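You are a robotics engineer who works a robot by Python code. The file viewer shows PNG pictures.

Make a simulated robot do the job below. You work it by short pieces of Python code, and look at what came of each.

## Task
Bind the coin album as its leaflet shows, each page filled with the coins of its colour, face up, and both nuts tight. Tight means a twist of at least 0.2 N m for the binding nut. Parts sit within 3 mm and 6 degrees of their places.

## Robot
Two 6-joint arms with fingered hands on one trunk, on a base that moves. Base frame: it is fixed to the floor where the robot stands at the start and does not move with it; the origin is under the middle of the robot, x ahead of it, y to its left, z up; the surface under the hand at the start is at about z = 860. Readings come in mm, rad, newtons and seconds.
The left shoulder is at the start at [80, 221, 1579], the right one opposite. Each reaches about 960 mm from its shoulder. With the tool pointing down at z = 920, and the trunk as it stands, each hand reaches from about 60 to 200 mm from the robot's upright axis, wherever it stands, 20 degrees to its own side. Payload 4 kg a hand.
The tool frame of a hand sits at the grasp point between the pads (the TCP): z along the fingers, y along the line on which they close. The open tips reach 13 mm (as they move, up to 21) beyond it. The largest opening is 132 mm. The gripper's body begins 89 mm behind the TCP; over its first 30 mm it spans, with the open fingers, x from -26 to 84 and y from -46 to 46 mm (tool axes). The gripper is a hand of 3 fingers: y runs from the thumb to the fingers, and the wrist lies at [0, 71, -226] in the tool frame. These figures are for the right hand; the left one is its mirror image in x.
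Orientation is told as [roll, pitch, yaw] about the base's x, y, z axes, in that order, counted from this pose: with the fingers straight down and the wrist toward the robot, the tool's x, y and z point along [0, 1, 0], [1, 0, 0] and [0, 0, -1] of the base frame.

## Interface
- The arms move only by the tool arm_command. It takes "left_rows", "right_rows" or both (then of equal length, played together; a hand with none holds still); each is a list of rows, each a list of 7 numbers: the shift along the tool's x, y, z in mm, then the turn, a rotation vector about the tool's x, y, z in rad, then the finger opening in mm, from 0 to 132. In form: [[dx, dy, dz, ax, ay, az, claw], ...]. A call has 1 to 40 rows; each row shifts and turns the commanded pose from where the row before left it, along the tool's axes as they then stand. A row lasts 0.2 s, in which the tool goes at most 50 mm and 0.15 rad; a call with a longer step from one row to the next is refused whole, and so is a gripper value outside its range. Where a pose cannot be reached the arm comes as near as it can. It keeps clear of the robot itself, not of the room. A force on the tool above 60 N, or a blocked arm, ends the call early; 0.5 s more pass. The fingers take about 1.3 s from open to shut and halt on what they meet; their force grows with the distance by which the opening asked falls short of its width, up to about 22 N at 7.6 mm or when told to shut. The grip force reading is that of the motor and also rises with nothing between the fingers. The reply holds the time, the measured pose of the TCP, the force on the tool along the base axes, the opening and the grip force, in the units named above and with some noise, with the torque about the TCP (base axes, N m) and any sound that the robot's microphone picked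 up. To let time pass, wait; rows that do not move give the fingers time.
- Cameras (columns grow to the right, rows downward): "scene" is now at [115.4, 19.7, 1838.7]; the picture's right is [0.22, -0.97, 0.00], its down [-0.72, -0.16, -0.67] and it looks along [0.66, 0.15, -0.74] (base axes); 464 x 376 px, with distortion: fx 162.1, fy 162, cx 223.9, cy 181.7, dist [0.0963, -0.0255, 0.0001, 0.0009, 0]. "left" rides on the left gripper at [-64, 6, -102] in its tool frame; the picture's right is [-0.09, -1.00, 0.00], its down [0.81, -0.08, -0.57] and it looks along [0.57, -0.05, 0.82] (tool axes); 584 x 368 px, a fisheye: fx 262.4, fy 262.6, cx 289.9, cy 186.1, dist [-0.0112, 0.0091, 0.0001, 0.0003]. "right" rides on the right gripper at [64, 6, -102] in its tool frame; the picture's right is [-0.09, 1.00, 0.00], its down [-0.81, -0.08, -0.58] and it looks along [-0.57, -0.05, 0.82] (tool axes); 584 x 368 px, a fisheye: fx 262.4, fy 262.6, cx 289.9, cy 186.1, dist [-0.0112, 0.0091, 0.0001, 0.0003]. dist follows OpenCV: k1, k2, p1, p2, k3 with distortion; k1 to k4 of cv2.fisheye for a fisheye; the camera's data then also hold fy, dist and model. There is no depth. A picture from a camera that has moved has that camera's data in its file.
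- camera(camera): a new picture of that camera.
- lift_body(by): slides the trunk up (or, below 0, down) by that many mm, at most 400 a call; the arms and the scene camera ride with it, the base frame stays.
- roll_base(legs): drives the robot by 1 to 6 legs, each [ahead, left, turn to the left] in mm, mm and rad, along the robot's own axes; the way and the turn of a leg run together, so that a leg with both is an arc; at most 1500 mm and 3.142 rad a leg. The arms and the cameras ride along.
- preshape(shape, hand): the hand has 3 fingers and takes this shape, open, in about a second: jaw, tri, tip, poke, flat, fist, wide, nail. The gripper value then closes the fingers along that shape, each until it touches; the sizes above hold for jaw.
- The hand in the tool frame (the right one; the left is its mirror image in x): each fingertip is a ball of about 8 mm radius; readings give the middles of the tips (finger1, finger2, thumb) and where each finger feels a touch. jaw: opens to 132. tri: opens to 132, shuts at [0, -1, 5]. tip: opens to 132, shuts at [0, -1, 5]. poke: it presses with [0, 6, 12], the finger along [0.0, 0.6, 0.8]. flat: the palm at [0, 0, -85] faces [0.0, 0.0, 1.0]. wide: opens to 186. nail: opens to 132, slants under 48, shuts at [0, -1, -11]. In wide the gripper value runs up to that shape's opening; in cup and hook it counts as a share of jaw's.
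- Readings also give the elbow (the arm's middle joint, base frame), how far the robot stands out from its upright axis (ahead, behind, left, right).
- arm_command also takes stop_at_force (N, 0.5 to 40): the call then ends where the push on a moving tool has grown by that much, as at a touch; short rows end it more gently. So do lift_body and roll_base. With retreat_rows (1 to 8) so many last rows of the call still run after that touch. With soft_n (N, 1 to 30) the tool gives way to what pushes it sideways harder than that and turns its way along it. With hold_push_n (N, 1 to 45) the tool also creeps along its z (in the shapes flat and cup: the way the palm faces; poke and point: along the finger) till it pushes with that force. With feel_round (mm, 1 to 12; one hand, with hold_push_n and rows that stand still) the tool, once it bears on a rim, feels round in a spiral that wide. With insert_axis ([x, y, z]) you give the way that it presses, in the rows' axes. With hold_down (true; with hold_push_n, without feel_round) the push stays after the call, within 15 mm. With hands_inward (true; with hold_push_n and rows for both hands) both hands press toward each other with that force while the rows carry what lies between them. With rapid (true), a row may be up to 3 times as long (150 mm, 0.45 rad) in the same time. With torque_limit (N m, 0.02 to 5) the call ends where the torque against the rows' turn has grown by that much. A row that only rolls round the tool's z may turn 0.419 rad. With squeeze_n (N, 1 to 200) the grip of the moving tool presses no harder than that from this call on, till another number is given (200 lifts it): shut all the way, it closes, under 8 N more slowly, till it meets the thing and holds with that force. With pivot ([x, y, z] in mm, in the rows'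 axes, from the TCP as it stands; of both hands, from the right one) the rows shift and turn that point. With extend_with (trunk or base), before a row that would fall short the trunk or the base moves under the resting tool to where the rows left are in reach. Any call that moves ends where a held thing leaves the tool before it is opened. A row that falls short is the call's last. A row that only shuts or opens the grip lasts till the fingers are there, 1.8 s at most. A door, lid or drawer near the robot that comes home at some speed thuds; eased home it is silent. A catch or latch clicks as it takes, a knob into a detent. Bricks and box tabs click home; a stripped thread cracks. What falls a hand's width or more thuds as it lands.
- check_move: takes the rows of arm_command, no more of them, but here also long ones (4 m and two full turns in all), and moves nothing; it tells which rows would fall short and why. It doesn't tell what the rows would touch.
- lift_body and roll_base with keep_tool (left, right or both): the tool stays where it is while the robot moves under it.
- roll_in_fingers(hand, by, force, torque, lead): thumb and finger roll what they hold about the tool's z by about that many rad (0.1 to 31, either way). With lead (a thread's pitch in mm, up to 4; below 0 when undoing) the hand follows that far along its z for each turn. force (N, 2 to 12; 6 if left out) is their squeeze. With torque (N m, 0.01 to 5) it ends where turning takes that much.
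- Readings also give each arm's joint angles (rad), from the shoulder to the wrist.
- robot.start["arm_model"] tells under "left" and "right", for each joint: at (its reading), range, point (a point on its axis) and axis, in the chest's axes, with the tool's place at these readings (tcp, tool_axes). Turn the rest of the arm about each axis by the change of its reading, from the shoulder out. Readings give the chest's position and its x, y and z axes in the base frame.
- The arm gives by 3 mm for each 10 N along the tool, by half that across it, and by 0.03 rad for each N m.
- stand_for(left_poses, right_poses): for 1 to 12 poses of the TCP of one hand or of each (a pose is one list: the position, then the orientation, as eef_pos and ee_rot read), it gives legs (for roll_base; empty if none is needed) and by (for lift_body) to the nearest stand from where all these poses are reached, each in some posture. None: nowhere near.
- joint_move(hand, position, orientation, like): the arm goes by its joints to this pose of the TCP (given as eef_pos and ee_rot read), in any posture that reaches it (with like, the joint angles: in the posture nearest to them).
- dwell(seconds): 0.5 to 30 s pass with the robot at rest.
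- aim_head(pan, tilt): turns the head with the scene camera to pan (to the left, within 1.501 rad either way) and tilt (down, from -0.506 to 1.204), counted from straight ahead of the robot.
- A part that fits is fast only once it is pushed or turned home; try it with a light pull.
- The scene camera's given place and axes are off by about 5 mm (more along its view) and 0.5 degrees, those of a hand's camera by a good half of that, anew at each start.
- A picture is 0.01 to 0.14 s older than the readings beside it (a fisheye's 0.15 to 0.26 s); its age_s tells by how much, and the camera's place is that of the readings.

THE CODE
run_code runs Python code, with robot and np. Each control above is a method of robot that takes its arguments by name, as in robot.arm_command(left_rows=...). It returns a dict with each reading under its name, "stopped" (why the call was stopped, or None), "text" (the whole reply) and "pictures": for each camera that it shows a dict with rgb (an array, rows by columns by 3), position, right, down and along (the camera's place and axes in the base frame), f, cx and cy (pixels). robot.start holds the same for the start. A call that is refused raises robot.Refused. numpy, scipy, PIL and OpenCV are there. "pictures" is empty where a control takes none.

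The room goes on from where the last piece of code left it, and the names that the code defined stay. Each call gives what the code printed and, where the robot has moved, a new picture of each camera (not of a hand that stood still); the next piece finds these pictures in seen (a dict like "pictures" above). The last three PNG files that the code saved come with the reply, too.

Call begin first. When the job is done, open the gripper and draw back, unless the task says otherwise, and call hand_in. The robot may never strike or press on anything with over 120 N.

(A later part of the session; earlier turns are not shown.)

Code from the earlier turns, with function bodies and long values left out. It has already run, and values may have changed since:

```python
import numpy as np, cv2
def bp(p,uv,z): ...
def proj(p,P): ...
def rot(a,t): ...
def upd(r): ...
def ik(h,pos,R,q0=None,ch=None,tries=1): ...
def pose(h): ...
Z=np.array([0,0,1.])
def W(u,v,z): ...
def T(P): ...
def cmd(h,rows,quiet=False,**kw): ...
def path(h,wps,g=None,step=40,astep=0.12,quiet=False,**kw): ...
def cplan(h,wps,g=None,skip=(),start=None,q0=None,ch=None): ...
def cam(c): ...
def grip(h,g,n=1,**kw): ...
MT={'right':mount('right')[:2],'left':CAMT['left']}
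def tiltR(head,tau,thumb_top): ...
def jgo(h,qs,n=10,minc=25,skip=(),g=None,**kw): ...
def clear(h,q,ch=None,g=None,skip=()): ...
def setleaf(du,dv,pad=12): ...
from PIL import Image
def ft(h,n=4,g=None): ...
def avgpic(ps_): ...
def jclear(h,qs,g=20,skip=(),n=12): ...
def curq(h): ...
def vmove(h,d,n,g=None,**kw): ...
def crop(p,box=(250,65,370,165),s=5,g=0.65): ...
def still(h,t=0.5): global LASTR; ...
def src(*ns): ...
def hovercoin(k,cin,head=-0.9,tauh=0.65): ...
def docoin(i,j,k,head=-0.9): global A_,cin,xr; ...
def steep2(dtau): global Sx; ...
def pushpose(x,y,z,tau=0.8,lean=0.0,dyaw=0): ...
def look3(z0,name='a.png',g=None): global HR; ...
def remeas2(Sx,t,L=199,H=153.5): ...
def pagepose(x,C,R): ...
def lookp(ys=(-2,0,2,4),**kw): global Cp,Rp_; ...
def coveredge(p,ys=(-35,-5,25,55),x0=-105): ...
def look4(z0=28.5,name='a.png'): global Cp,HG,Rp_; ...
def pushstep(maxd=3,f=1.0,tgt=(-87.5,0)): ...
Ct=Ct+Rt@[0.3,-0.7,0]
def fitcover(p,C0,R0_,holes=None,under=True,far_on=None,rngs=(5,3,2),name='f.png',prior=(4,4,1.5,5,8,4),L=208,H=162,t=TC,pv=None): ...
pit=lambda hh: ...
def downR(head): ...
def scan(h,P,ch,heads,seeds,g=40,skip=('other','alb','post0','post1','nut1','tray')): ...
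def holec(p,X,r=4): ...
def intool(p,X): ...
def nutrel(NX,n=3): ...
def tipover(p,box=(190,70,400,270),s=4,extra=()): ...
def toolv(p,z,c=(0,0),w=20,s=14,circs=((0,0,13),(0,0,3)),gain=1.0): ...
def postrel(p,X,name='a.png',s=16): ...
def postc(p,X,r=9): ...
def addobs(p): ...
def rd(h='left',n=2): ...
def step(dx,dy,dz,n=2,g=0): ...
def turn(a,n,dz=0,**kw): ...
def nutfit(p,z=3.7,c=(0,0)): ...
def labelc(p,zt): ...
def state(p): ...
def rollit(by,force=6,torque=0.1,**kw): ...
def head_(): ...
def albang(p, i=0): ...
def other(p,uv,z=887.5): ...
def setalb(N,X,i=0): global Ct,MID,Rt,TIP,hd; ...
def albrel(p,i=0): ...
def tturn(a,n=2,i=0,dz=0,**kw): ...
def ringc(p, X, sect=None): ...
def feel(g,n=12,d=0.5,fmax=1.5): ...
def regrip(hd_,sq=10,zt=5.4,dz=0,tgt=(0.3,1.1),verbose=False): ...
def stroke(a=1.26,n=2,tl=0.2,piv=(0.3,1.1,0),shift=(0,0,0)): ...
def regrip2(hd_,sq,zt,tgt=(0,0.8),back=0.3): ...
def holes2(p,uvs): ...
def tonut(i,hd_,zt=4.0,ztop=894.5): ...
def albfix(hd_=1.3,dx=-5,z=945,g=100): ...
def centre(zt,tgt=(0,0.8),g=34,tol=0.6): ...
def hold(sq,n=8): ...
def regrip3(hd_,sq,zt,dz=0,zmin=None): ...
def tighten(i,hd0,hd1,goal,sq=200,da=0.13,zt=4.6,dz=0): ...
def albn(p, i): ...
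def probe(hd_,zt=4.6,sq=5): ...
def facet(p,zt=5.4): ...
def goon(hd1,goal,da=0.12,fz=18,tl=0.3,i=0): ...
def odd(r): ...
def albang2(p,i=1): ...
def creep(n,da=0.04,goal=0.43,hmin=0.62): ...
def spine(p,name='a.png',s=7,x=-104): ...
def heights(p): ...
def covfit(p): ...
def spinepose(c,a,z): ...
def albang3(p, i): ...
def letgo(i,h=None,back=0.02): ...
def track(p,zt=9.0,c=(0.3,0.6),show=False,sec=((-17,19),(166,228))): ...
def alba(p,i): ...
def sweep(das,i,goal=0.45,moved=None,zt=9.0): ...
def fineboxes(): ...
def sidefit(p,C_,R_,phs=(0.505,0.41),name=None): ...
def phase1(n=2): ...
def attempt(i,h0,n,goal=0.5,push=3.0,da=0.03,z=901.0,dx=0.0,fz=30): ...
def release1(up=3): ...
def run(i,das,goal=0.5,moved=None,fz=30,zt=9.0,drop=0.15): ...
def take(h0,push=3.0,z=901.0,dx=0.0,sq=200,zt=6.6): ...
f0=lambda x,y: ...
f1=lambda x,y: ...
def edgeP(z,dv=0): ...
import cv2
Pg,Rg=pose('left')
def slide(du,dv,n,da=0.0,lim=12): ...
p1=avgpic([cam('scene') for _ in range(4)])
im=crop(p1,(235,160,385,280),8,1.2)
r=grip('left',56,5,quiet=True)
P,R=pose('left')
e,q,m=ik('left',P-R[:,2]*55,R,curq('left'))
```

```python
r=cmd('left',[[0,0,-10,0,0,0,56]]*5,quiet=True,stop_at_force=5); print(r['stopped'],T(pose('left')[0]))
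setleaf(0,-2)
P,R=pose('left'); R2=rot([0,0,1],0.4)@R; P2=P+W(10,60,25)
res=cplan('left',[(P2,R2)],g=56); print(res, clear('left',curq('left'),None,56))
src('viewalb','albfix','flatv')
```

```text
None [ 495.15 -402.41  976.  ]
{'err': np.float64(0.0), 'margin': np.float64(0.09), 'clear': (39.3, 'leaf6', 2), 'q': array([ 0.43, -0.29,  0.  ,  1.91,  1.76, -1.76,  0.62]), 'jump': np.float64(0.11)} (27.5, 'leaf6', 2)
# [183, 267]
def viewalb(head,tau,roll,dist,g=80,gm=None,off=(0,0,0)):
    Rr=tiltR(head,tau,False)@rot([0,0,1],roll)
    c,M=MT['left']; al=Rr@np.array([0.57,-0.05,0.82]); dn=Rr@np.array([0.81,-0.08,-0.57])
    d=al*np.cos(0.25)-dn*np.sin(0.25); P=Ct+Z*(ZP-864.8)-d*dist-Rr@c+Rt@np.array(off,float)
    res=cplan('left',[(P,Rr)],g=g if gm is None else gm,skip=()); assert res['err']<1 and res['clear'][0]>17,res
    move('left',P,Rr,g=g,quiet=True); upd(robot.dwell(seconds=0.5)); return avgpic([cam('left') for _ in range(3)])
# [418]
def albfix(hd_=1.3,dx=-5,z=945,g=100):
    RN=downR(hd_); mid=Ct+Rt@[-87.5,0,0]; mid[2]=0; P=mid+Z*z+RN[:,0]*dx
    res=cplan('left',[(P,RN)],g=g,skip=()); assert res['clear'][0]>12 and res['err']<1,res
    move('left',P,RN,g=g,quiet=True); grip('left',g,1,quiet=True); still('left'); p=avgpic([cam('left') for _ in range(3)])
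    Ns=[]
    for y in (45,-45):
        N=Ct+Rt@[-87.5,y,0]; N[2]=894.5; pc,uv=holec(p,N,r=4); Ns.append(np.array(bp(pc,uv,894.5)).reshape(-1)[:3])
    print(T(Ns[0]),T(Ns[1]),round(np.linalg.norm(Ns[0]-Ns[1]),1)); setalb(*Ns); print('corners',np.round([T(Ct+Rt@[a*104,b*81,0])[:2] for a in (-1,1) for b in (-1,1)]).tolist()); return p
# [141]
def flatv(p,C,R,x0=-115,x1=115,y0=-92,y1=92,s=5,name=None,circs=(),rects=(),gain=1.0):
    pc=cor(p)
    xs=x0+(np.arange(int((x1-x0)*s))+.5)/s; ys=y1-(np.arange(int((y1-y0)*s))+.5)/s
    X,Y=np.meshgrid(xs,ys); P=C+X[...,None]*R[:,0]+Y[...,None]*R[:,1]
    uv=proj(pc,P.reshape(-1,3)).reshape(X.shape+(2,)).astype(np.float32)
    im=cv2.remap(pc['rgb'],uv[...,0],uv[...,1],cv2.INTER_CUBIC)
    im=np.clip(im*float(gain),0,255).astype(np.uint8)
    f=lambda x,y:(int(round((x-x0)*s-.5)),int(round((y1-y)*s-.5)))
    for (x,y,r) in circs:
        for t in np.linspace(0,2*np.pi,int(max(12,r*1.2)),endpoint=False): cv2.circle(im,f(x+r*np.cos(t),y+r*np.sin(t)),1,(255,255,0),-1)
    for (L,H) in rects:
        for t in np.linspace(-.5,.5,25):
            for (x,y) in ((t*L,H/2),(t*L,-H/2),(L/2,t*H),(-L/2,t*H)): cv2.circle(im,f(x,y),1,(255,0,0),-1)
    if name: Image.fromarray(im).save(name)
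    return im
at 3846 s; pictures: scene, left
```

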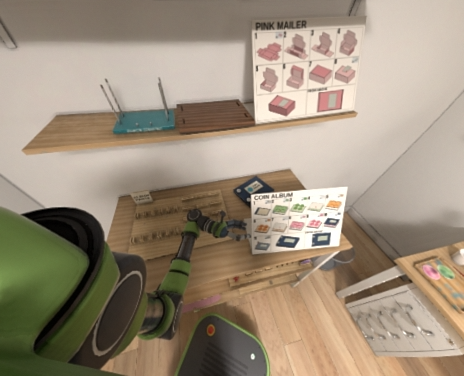

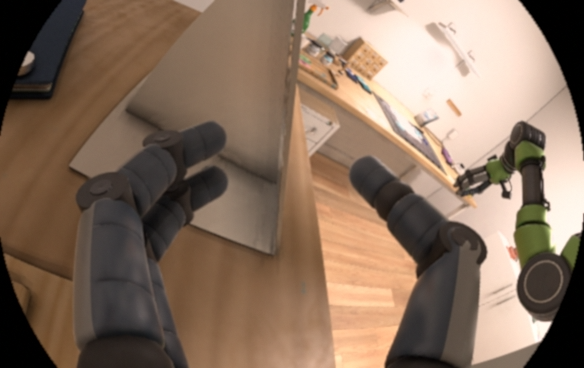

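```python
path('left',[(P2,R2)],g=56,quiet=True)
best=[]
for hd_ in (-1.0,-0.8,-0.6):
  for tau in (0.3,0.6,0.9):
    for roll in (0,0.8,1.57,-0.8,-1.57):
        Rr=tiltR(hd_,tau,False)@rot([0,0,1],roll)
        c,M=MT['left']; al_=Rr@np.array([0.57,-0.05,0.82]); dn=Rr@np.array([0.81,-0.08,-0.57])
        d=al_*np.cos(0.3)-dn*np.sin(0.3); P=Ct+Z*15-d*290-Rr@c
        e,q,m=ik('left',P,Rr,curq('left'))
        if e<1 and m>0.05:
            cl=clear('left',q,None,100); jc=jclear('left',[q],g=100)
            if jc[0]>25: print(hd_,tau,roll,T(P).round(0),np.round(q,2),round(m,2),cl,jc); best.append((hd_,tau,roll,q))
```

```text
-1.0 0.3 -1.57 [ 706. -432.  954.] [ 0.25  0.13  0.    1.52  1.32 -1.37  0.32] 0.64 (55.9, 'hold22', 6) (33.2, 'leaf7', 2)
-1.0 0.6 0 [ 694. -458.  979.] [-0.03  0.27  0.    1.75  0.09 -1.76 -0.31] 0.24 (28.3, 'leaf11', 9) (28.3, 'leaf11', 9)
-1.0 0.6 1.57 [ 706. -434.  959.] [-0.1   0.05  0.    1.8   2.53  0.88  1.82] 0.33 (55.1, 'hold02', 9) (33.1, 'leaf11', 2)
-1.0 0.6 -0.8 [ 706. -462.  993.] [ 0.09  0.32  0.    1.67  0.64 -1.77  0.3 ] 0.23 (45.2, 'leaf13', 9) (25.5, 'leaf6', 2)
-1.0 0.6 -1.57 [ 721. -456.  998.] [ 0.18  0.28  0.    1.61  1.08 -1.52  0.8 ] 0.49 (73.5, 'leaf13', 15) (26.9, 'leaf7', 2)
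-1.0 0.9 1.57 [ 723. -460. 1002.] [-0.14  0.3   0.    1.75  2.58  1.3   1.53] 0.28 (25.6, 'leaf13', 13) (25.6, 'leaf13', 13)
-1.0 0.9 -1.57 [ 744. -491. 1031.] [ 0.09  0.54  0.    1.45  0.92 -1.7   1.12] 0.31 (64.7, 'shelf', 13) (25.1, 'leaf7', 2)
at 3848 s; pictures: scene, left
```

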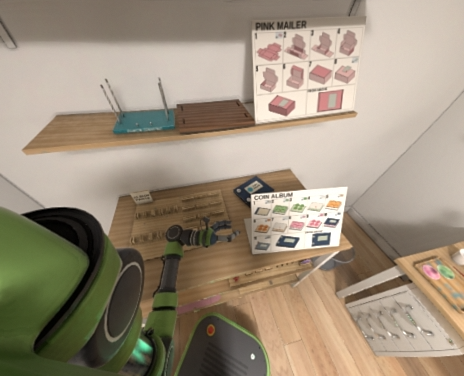

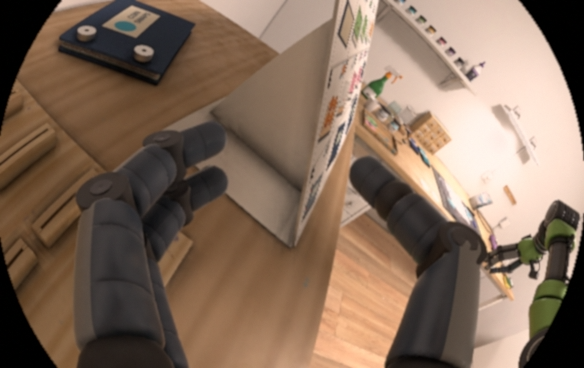

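```python
pl=avgpic([still('left') for _ in range(2)])
print('foot front-left',T(bp(pl,(294,246),862)).round(0))
q=[b[3] for b in best if b[:3]==(-1.0,0.6,-1.57)][0]
print(jclear('left',[q],g=56)); jgo('left',[q],g=56,minc=25); grip('left',120,4,quiet=True)
pl=avgpic([still('left') for _ in range(3)])
Image.fromarray(np.array(Image.fromarray(np.clip((pl['rgb']/255.)**0.7*280,0,255).astype(np.uint8)).resize((584*2,368*2),Image.BICUBIC))).save('e.png')
```

```text
foot front-left [[ 426. -430.  862.]]
(43.4, 'leaf7', 2)
t=3851.4 left T=[ 722.1 -456.5 1001.7] rpy=[-0.972, -0.003, 0.572] F=[0.3 0.3 0.2] w=55.7 gf=0.0
at 3855 s; pictures: scene, left, e.png
```

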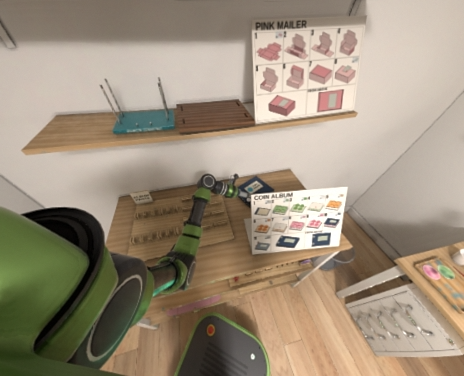

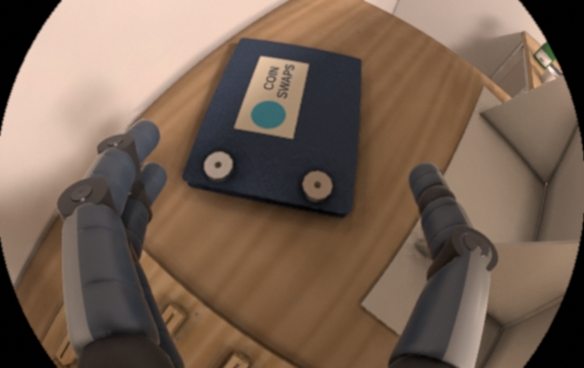

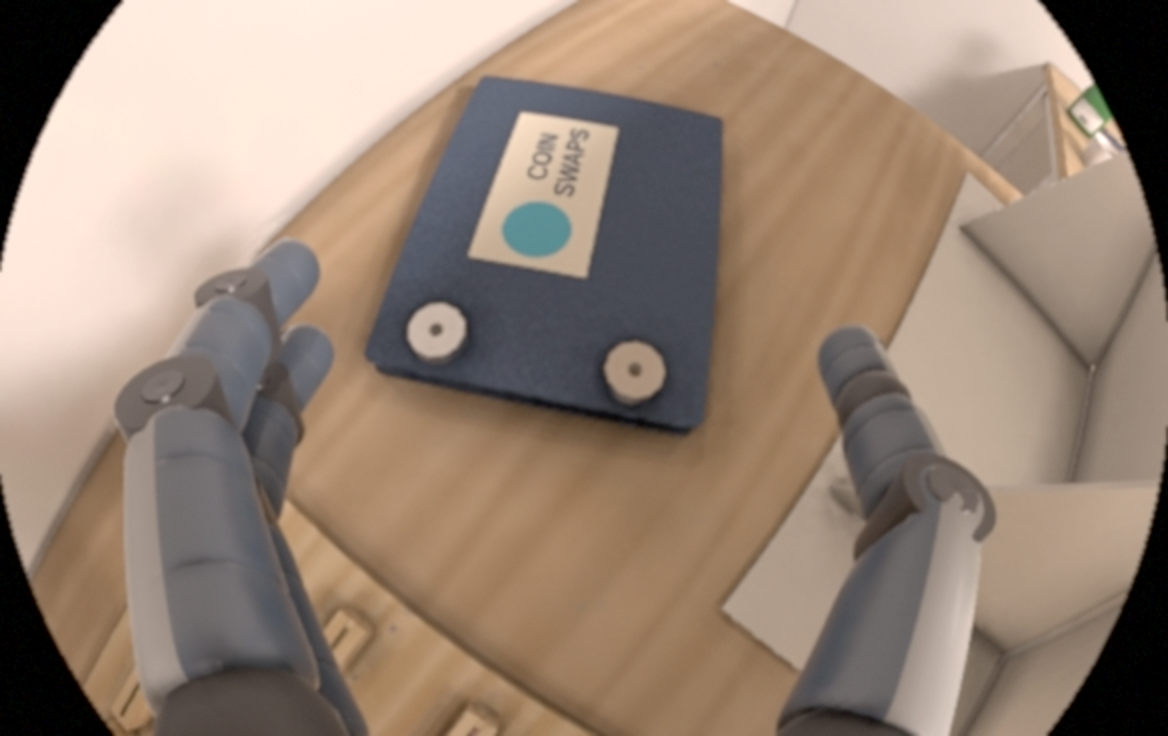

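```python
P,R=pose('left')
opts=[]
for Pt in [(560,-230,1060),(520,-200,1080),(480,-220,1080)]:
    for dyaw in (0,0.3,0.6):
        wps=[(W(680,-380,1020),R),(W(*Pt),rot([0,0,1],dyaw)@R)]
        res=cplan('left',wps,g=120); print(Pt,dyaw,res['err'],res['margin'],res['clear'],res['jump'])
        if res['err']<1 and res['margin']>0.08 and res['clear'][0]>35: opts.append((res['margin'],wps))
if opts:
    wps=max(opts,key=lambda o:o[0])[1]; r=path('left',wps,g=120,quiet=True); print(r['stopped'],T(pose('left')[0]),r['left_width'],r['right_width'],odd(r))
r=robot.dwell(seconds=3); upd(r); print(r['left_mean force'],r['right_mean force'],odd(r))
p1=avgpic([cam('scene') for _ in range(4)])
Image.fromarray(crop(p1,(110,150,370,290),5,0.95)).save('s1.png')
```

```text
(560, -230, 1060) 0 7.0 0.0 (67.9, 'leaf11', 8) 0.09
(560, -230, 1060) 0.3 0.0 0.07 (67.1, 'leaf11', 5) 0.1
(560, -230, 1060) 0.6 3.7 0.0 (66.1, 'leaf11', 5) 0.13
(520, -200, 1080) 0 27.4 0.0 (66.4, 'leaf11', 5) 0.09
(520, -200, 1080) 0.3 11.6 0.0 (65.6, 'leaf11', 5) 0.14
(520, -200, 1080) 0.6 36.0 0.0 (64.8, 'leaf11', 5) 0.14
(480, -220, 1080) 0 19.0 0.0 (59.1, 'leaf10', 2) 0.1
(480, -220, 1080) 0.3 30.4 0.0 (58.3, 'leaf10', 2) 0.16
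(480, -220, 1080) 0.6 48.8 0.0 (57.1, 'leaf10', 2) 0.2
[0.05, 0.09, -0.08] [0.2, 0.08, -0.04] {}
at 3858 s; pictures: scene, s1.png
```

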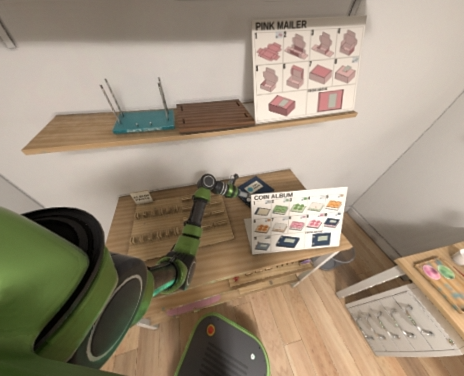

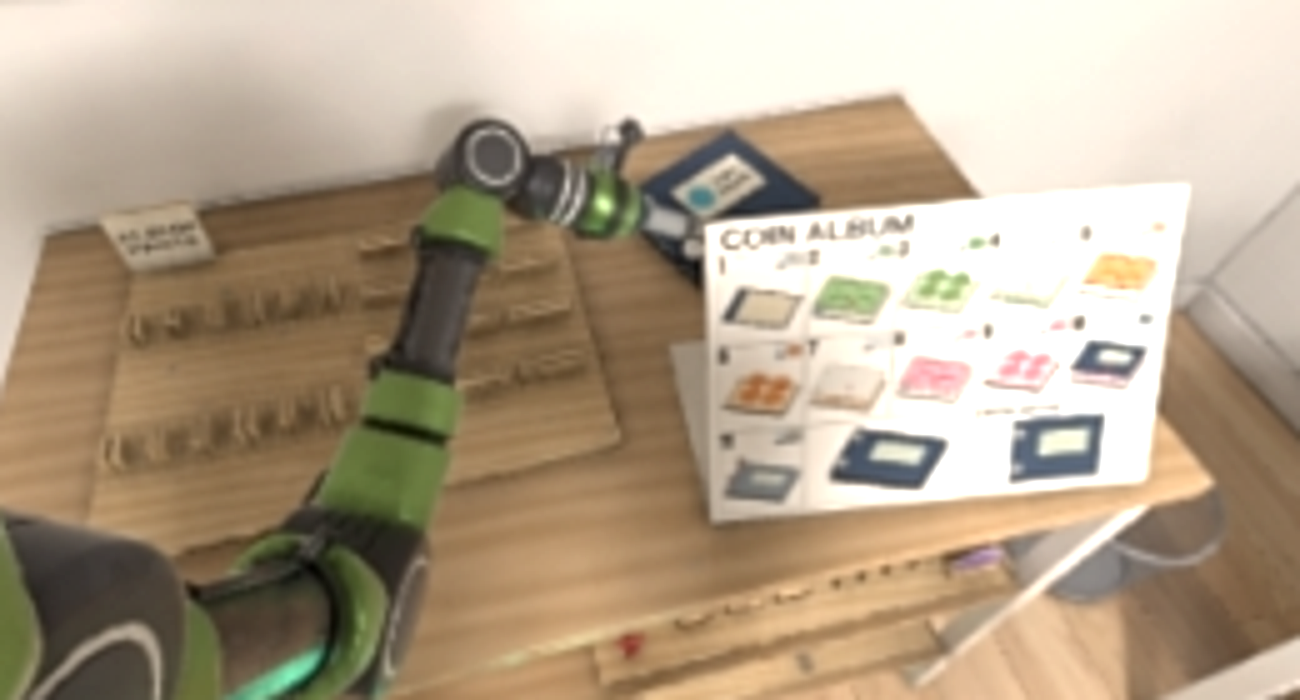

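```python
wps=[(W(680,-380,1020),R),(W(590,-260,1045),rot([0,0,1],0.3)@R)]
res=cplan('left',wps,g=120); print(res); assert res['err']<1 and res['clear'][0]>35
r=path('left',wps,g=120,quiet=True); print(r['stopped'],T(pose('left')[0]),r['left_width'],r['right_width'],odd(r))
r=robot.dwell(seconds=3); upd(r); print(r['left_mean force'],r['right_mean force'],odd(r))
p1=avgpic([cam('scene') for _ in range(4)])
Image.fromarray(crop(p1,(110,150,370,290),5,0.95)).save('s1.png')
```

```text
{'err': np.float64(0.0), 'margin': np.float64(0.18), 'clear': (67.9, 'leaf11', 8), 'q': array([ 0.5 , -0.29,  0.  ,  2.39,  1.08, -1.63,  0.97]), 'jump': np.float64(0.1)}
None [ 589.42 -259.77 1042.4 ] 120.7 29.5 {}
[-0.02, -0.07, -0.11] [-0.28, 0.01, 0.1] {}
at 3863 s; pictures: scene, left, s1.png
```

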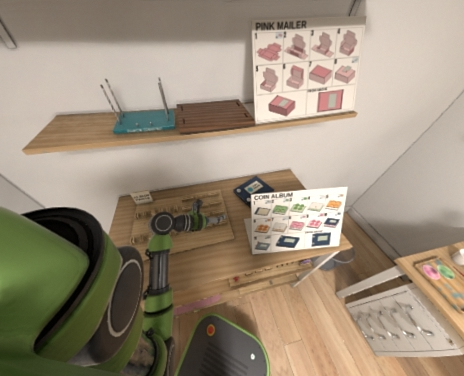

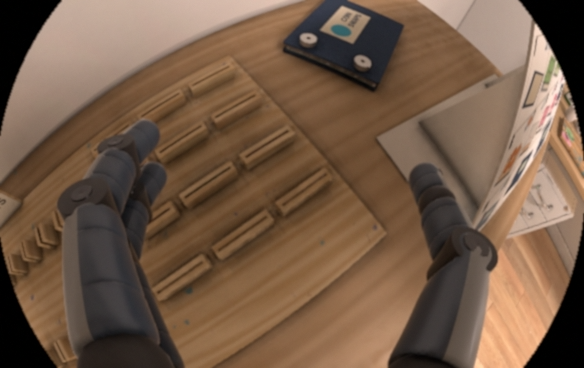

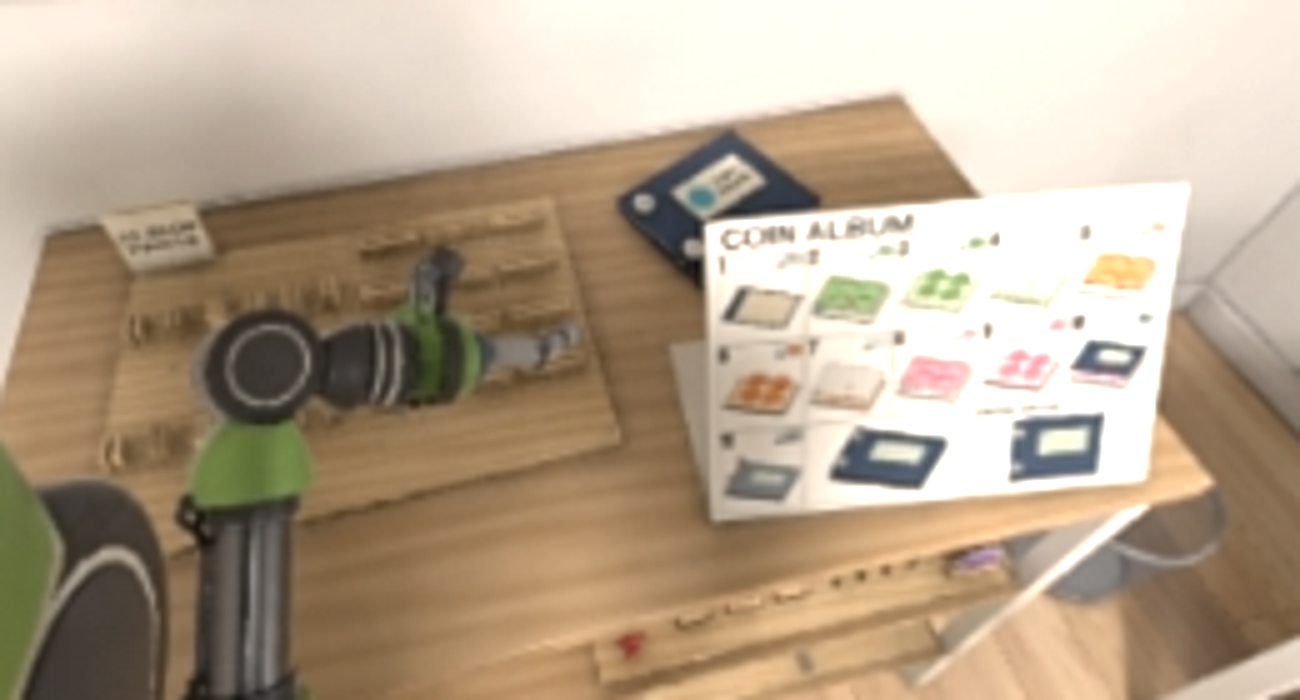

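```python
c=clear('right',curq('right'),None,120); print(c)
if c[0]>20:
    r=grip('right',120,5,quiet=True); print(r['right_width'],r['right_contact_force'],odd(r))
```

```text
(205.4, 'other', 41)
120.1 [0.2, -0.6, 0.2] {"right joints allow a turn about the tool's z of": [0.349, -0.873]}
at 3865 s; pictures: scene, right
```

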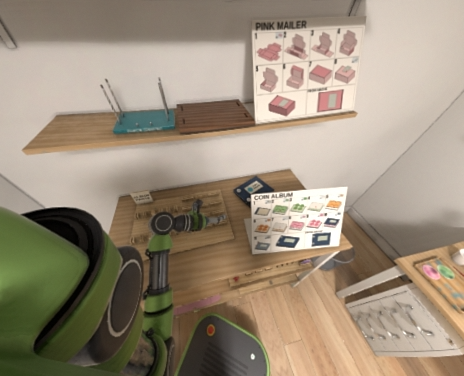

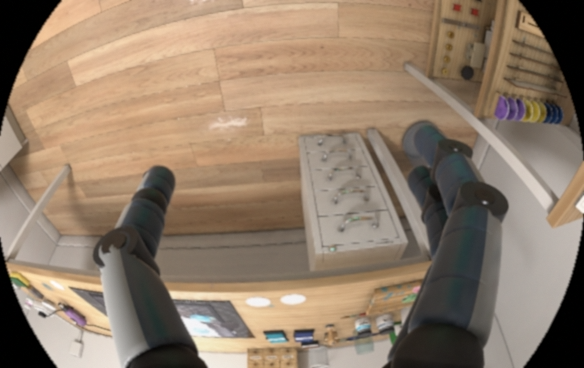

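Request:
hand_in()

```text
Handed in.
```

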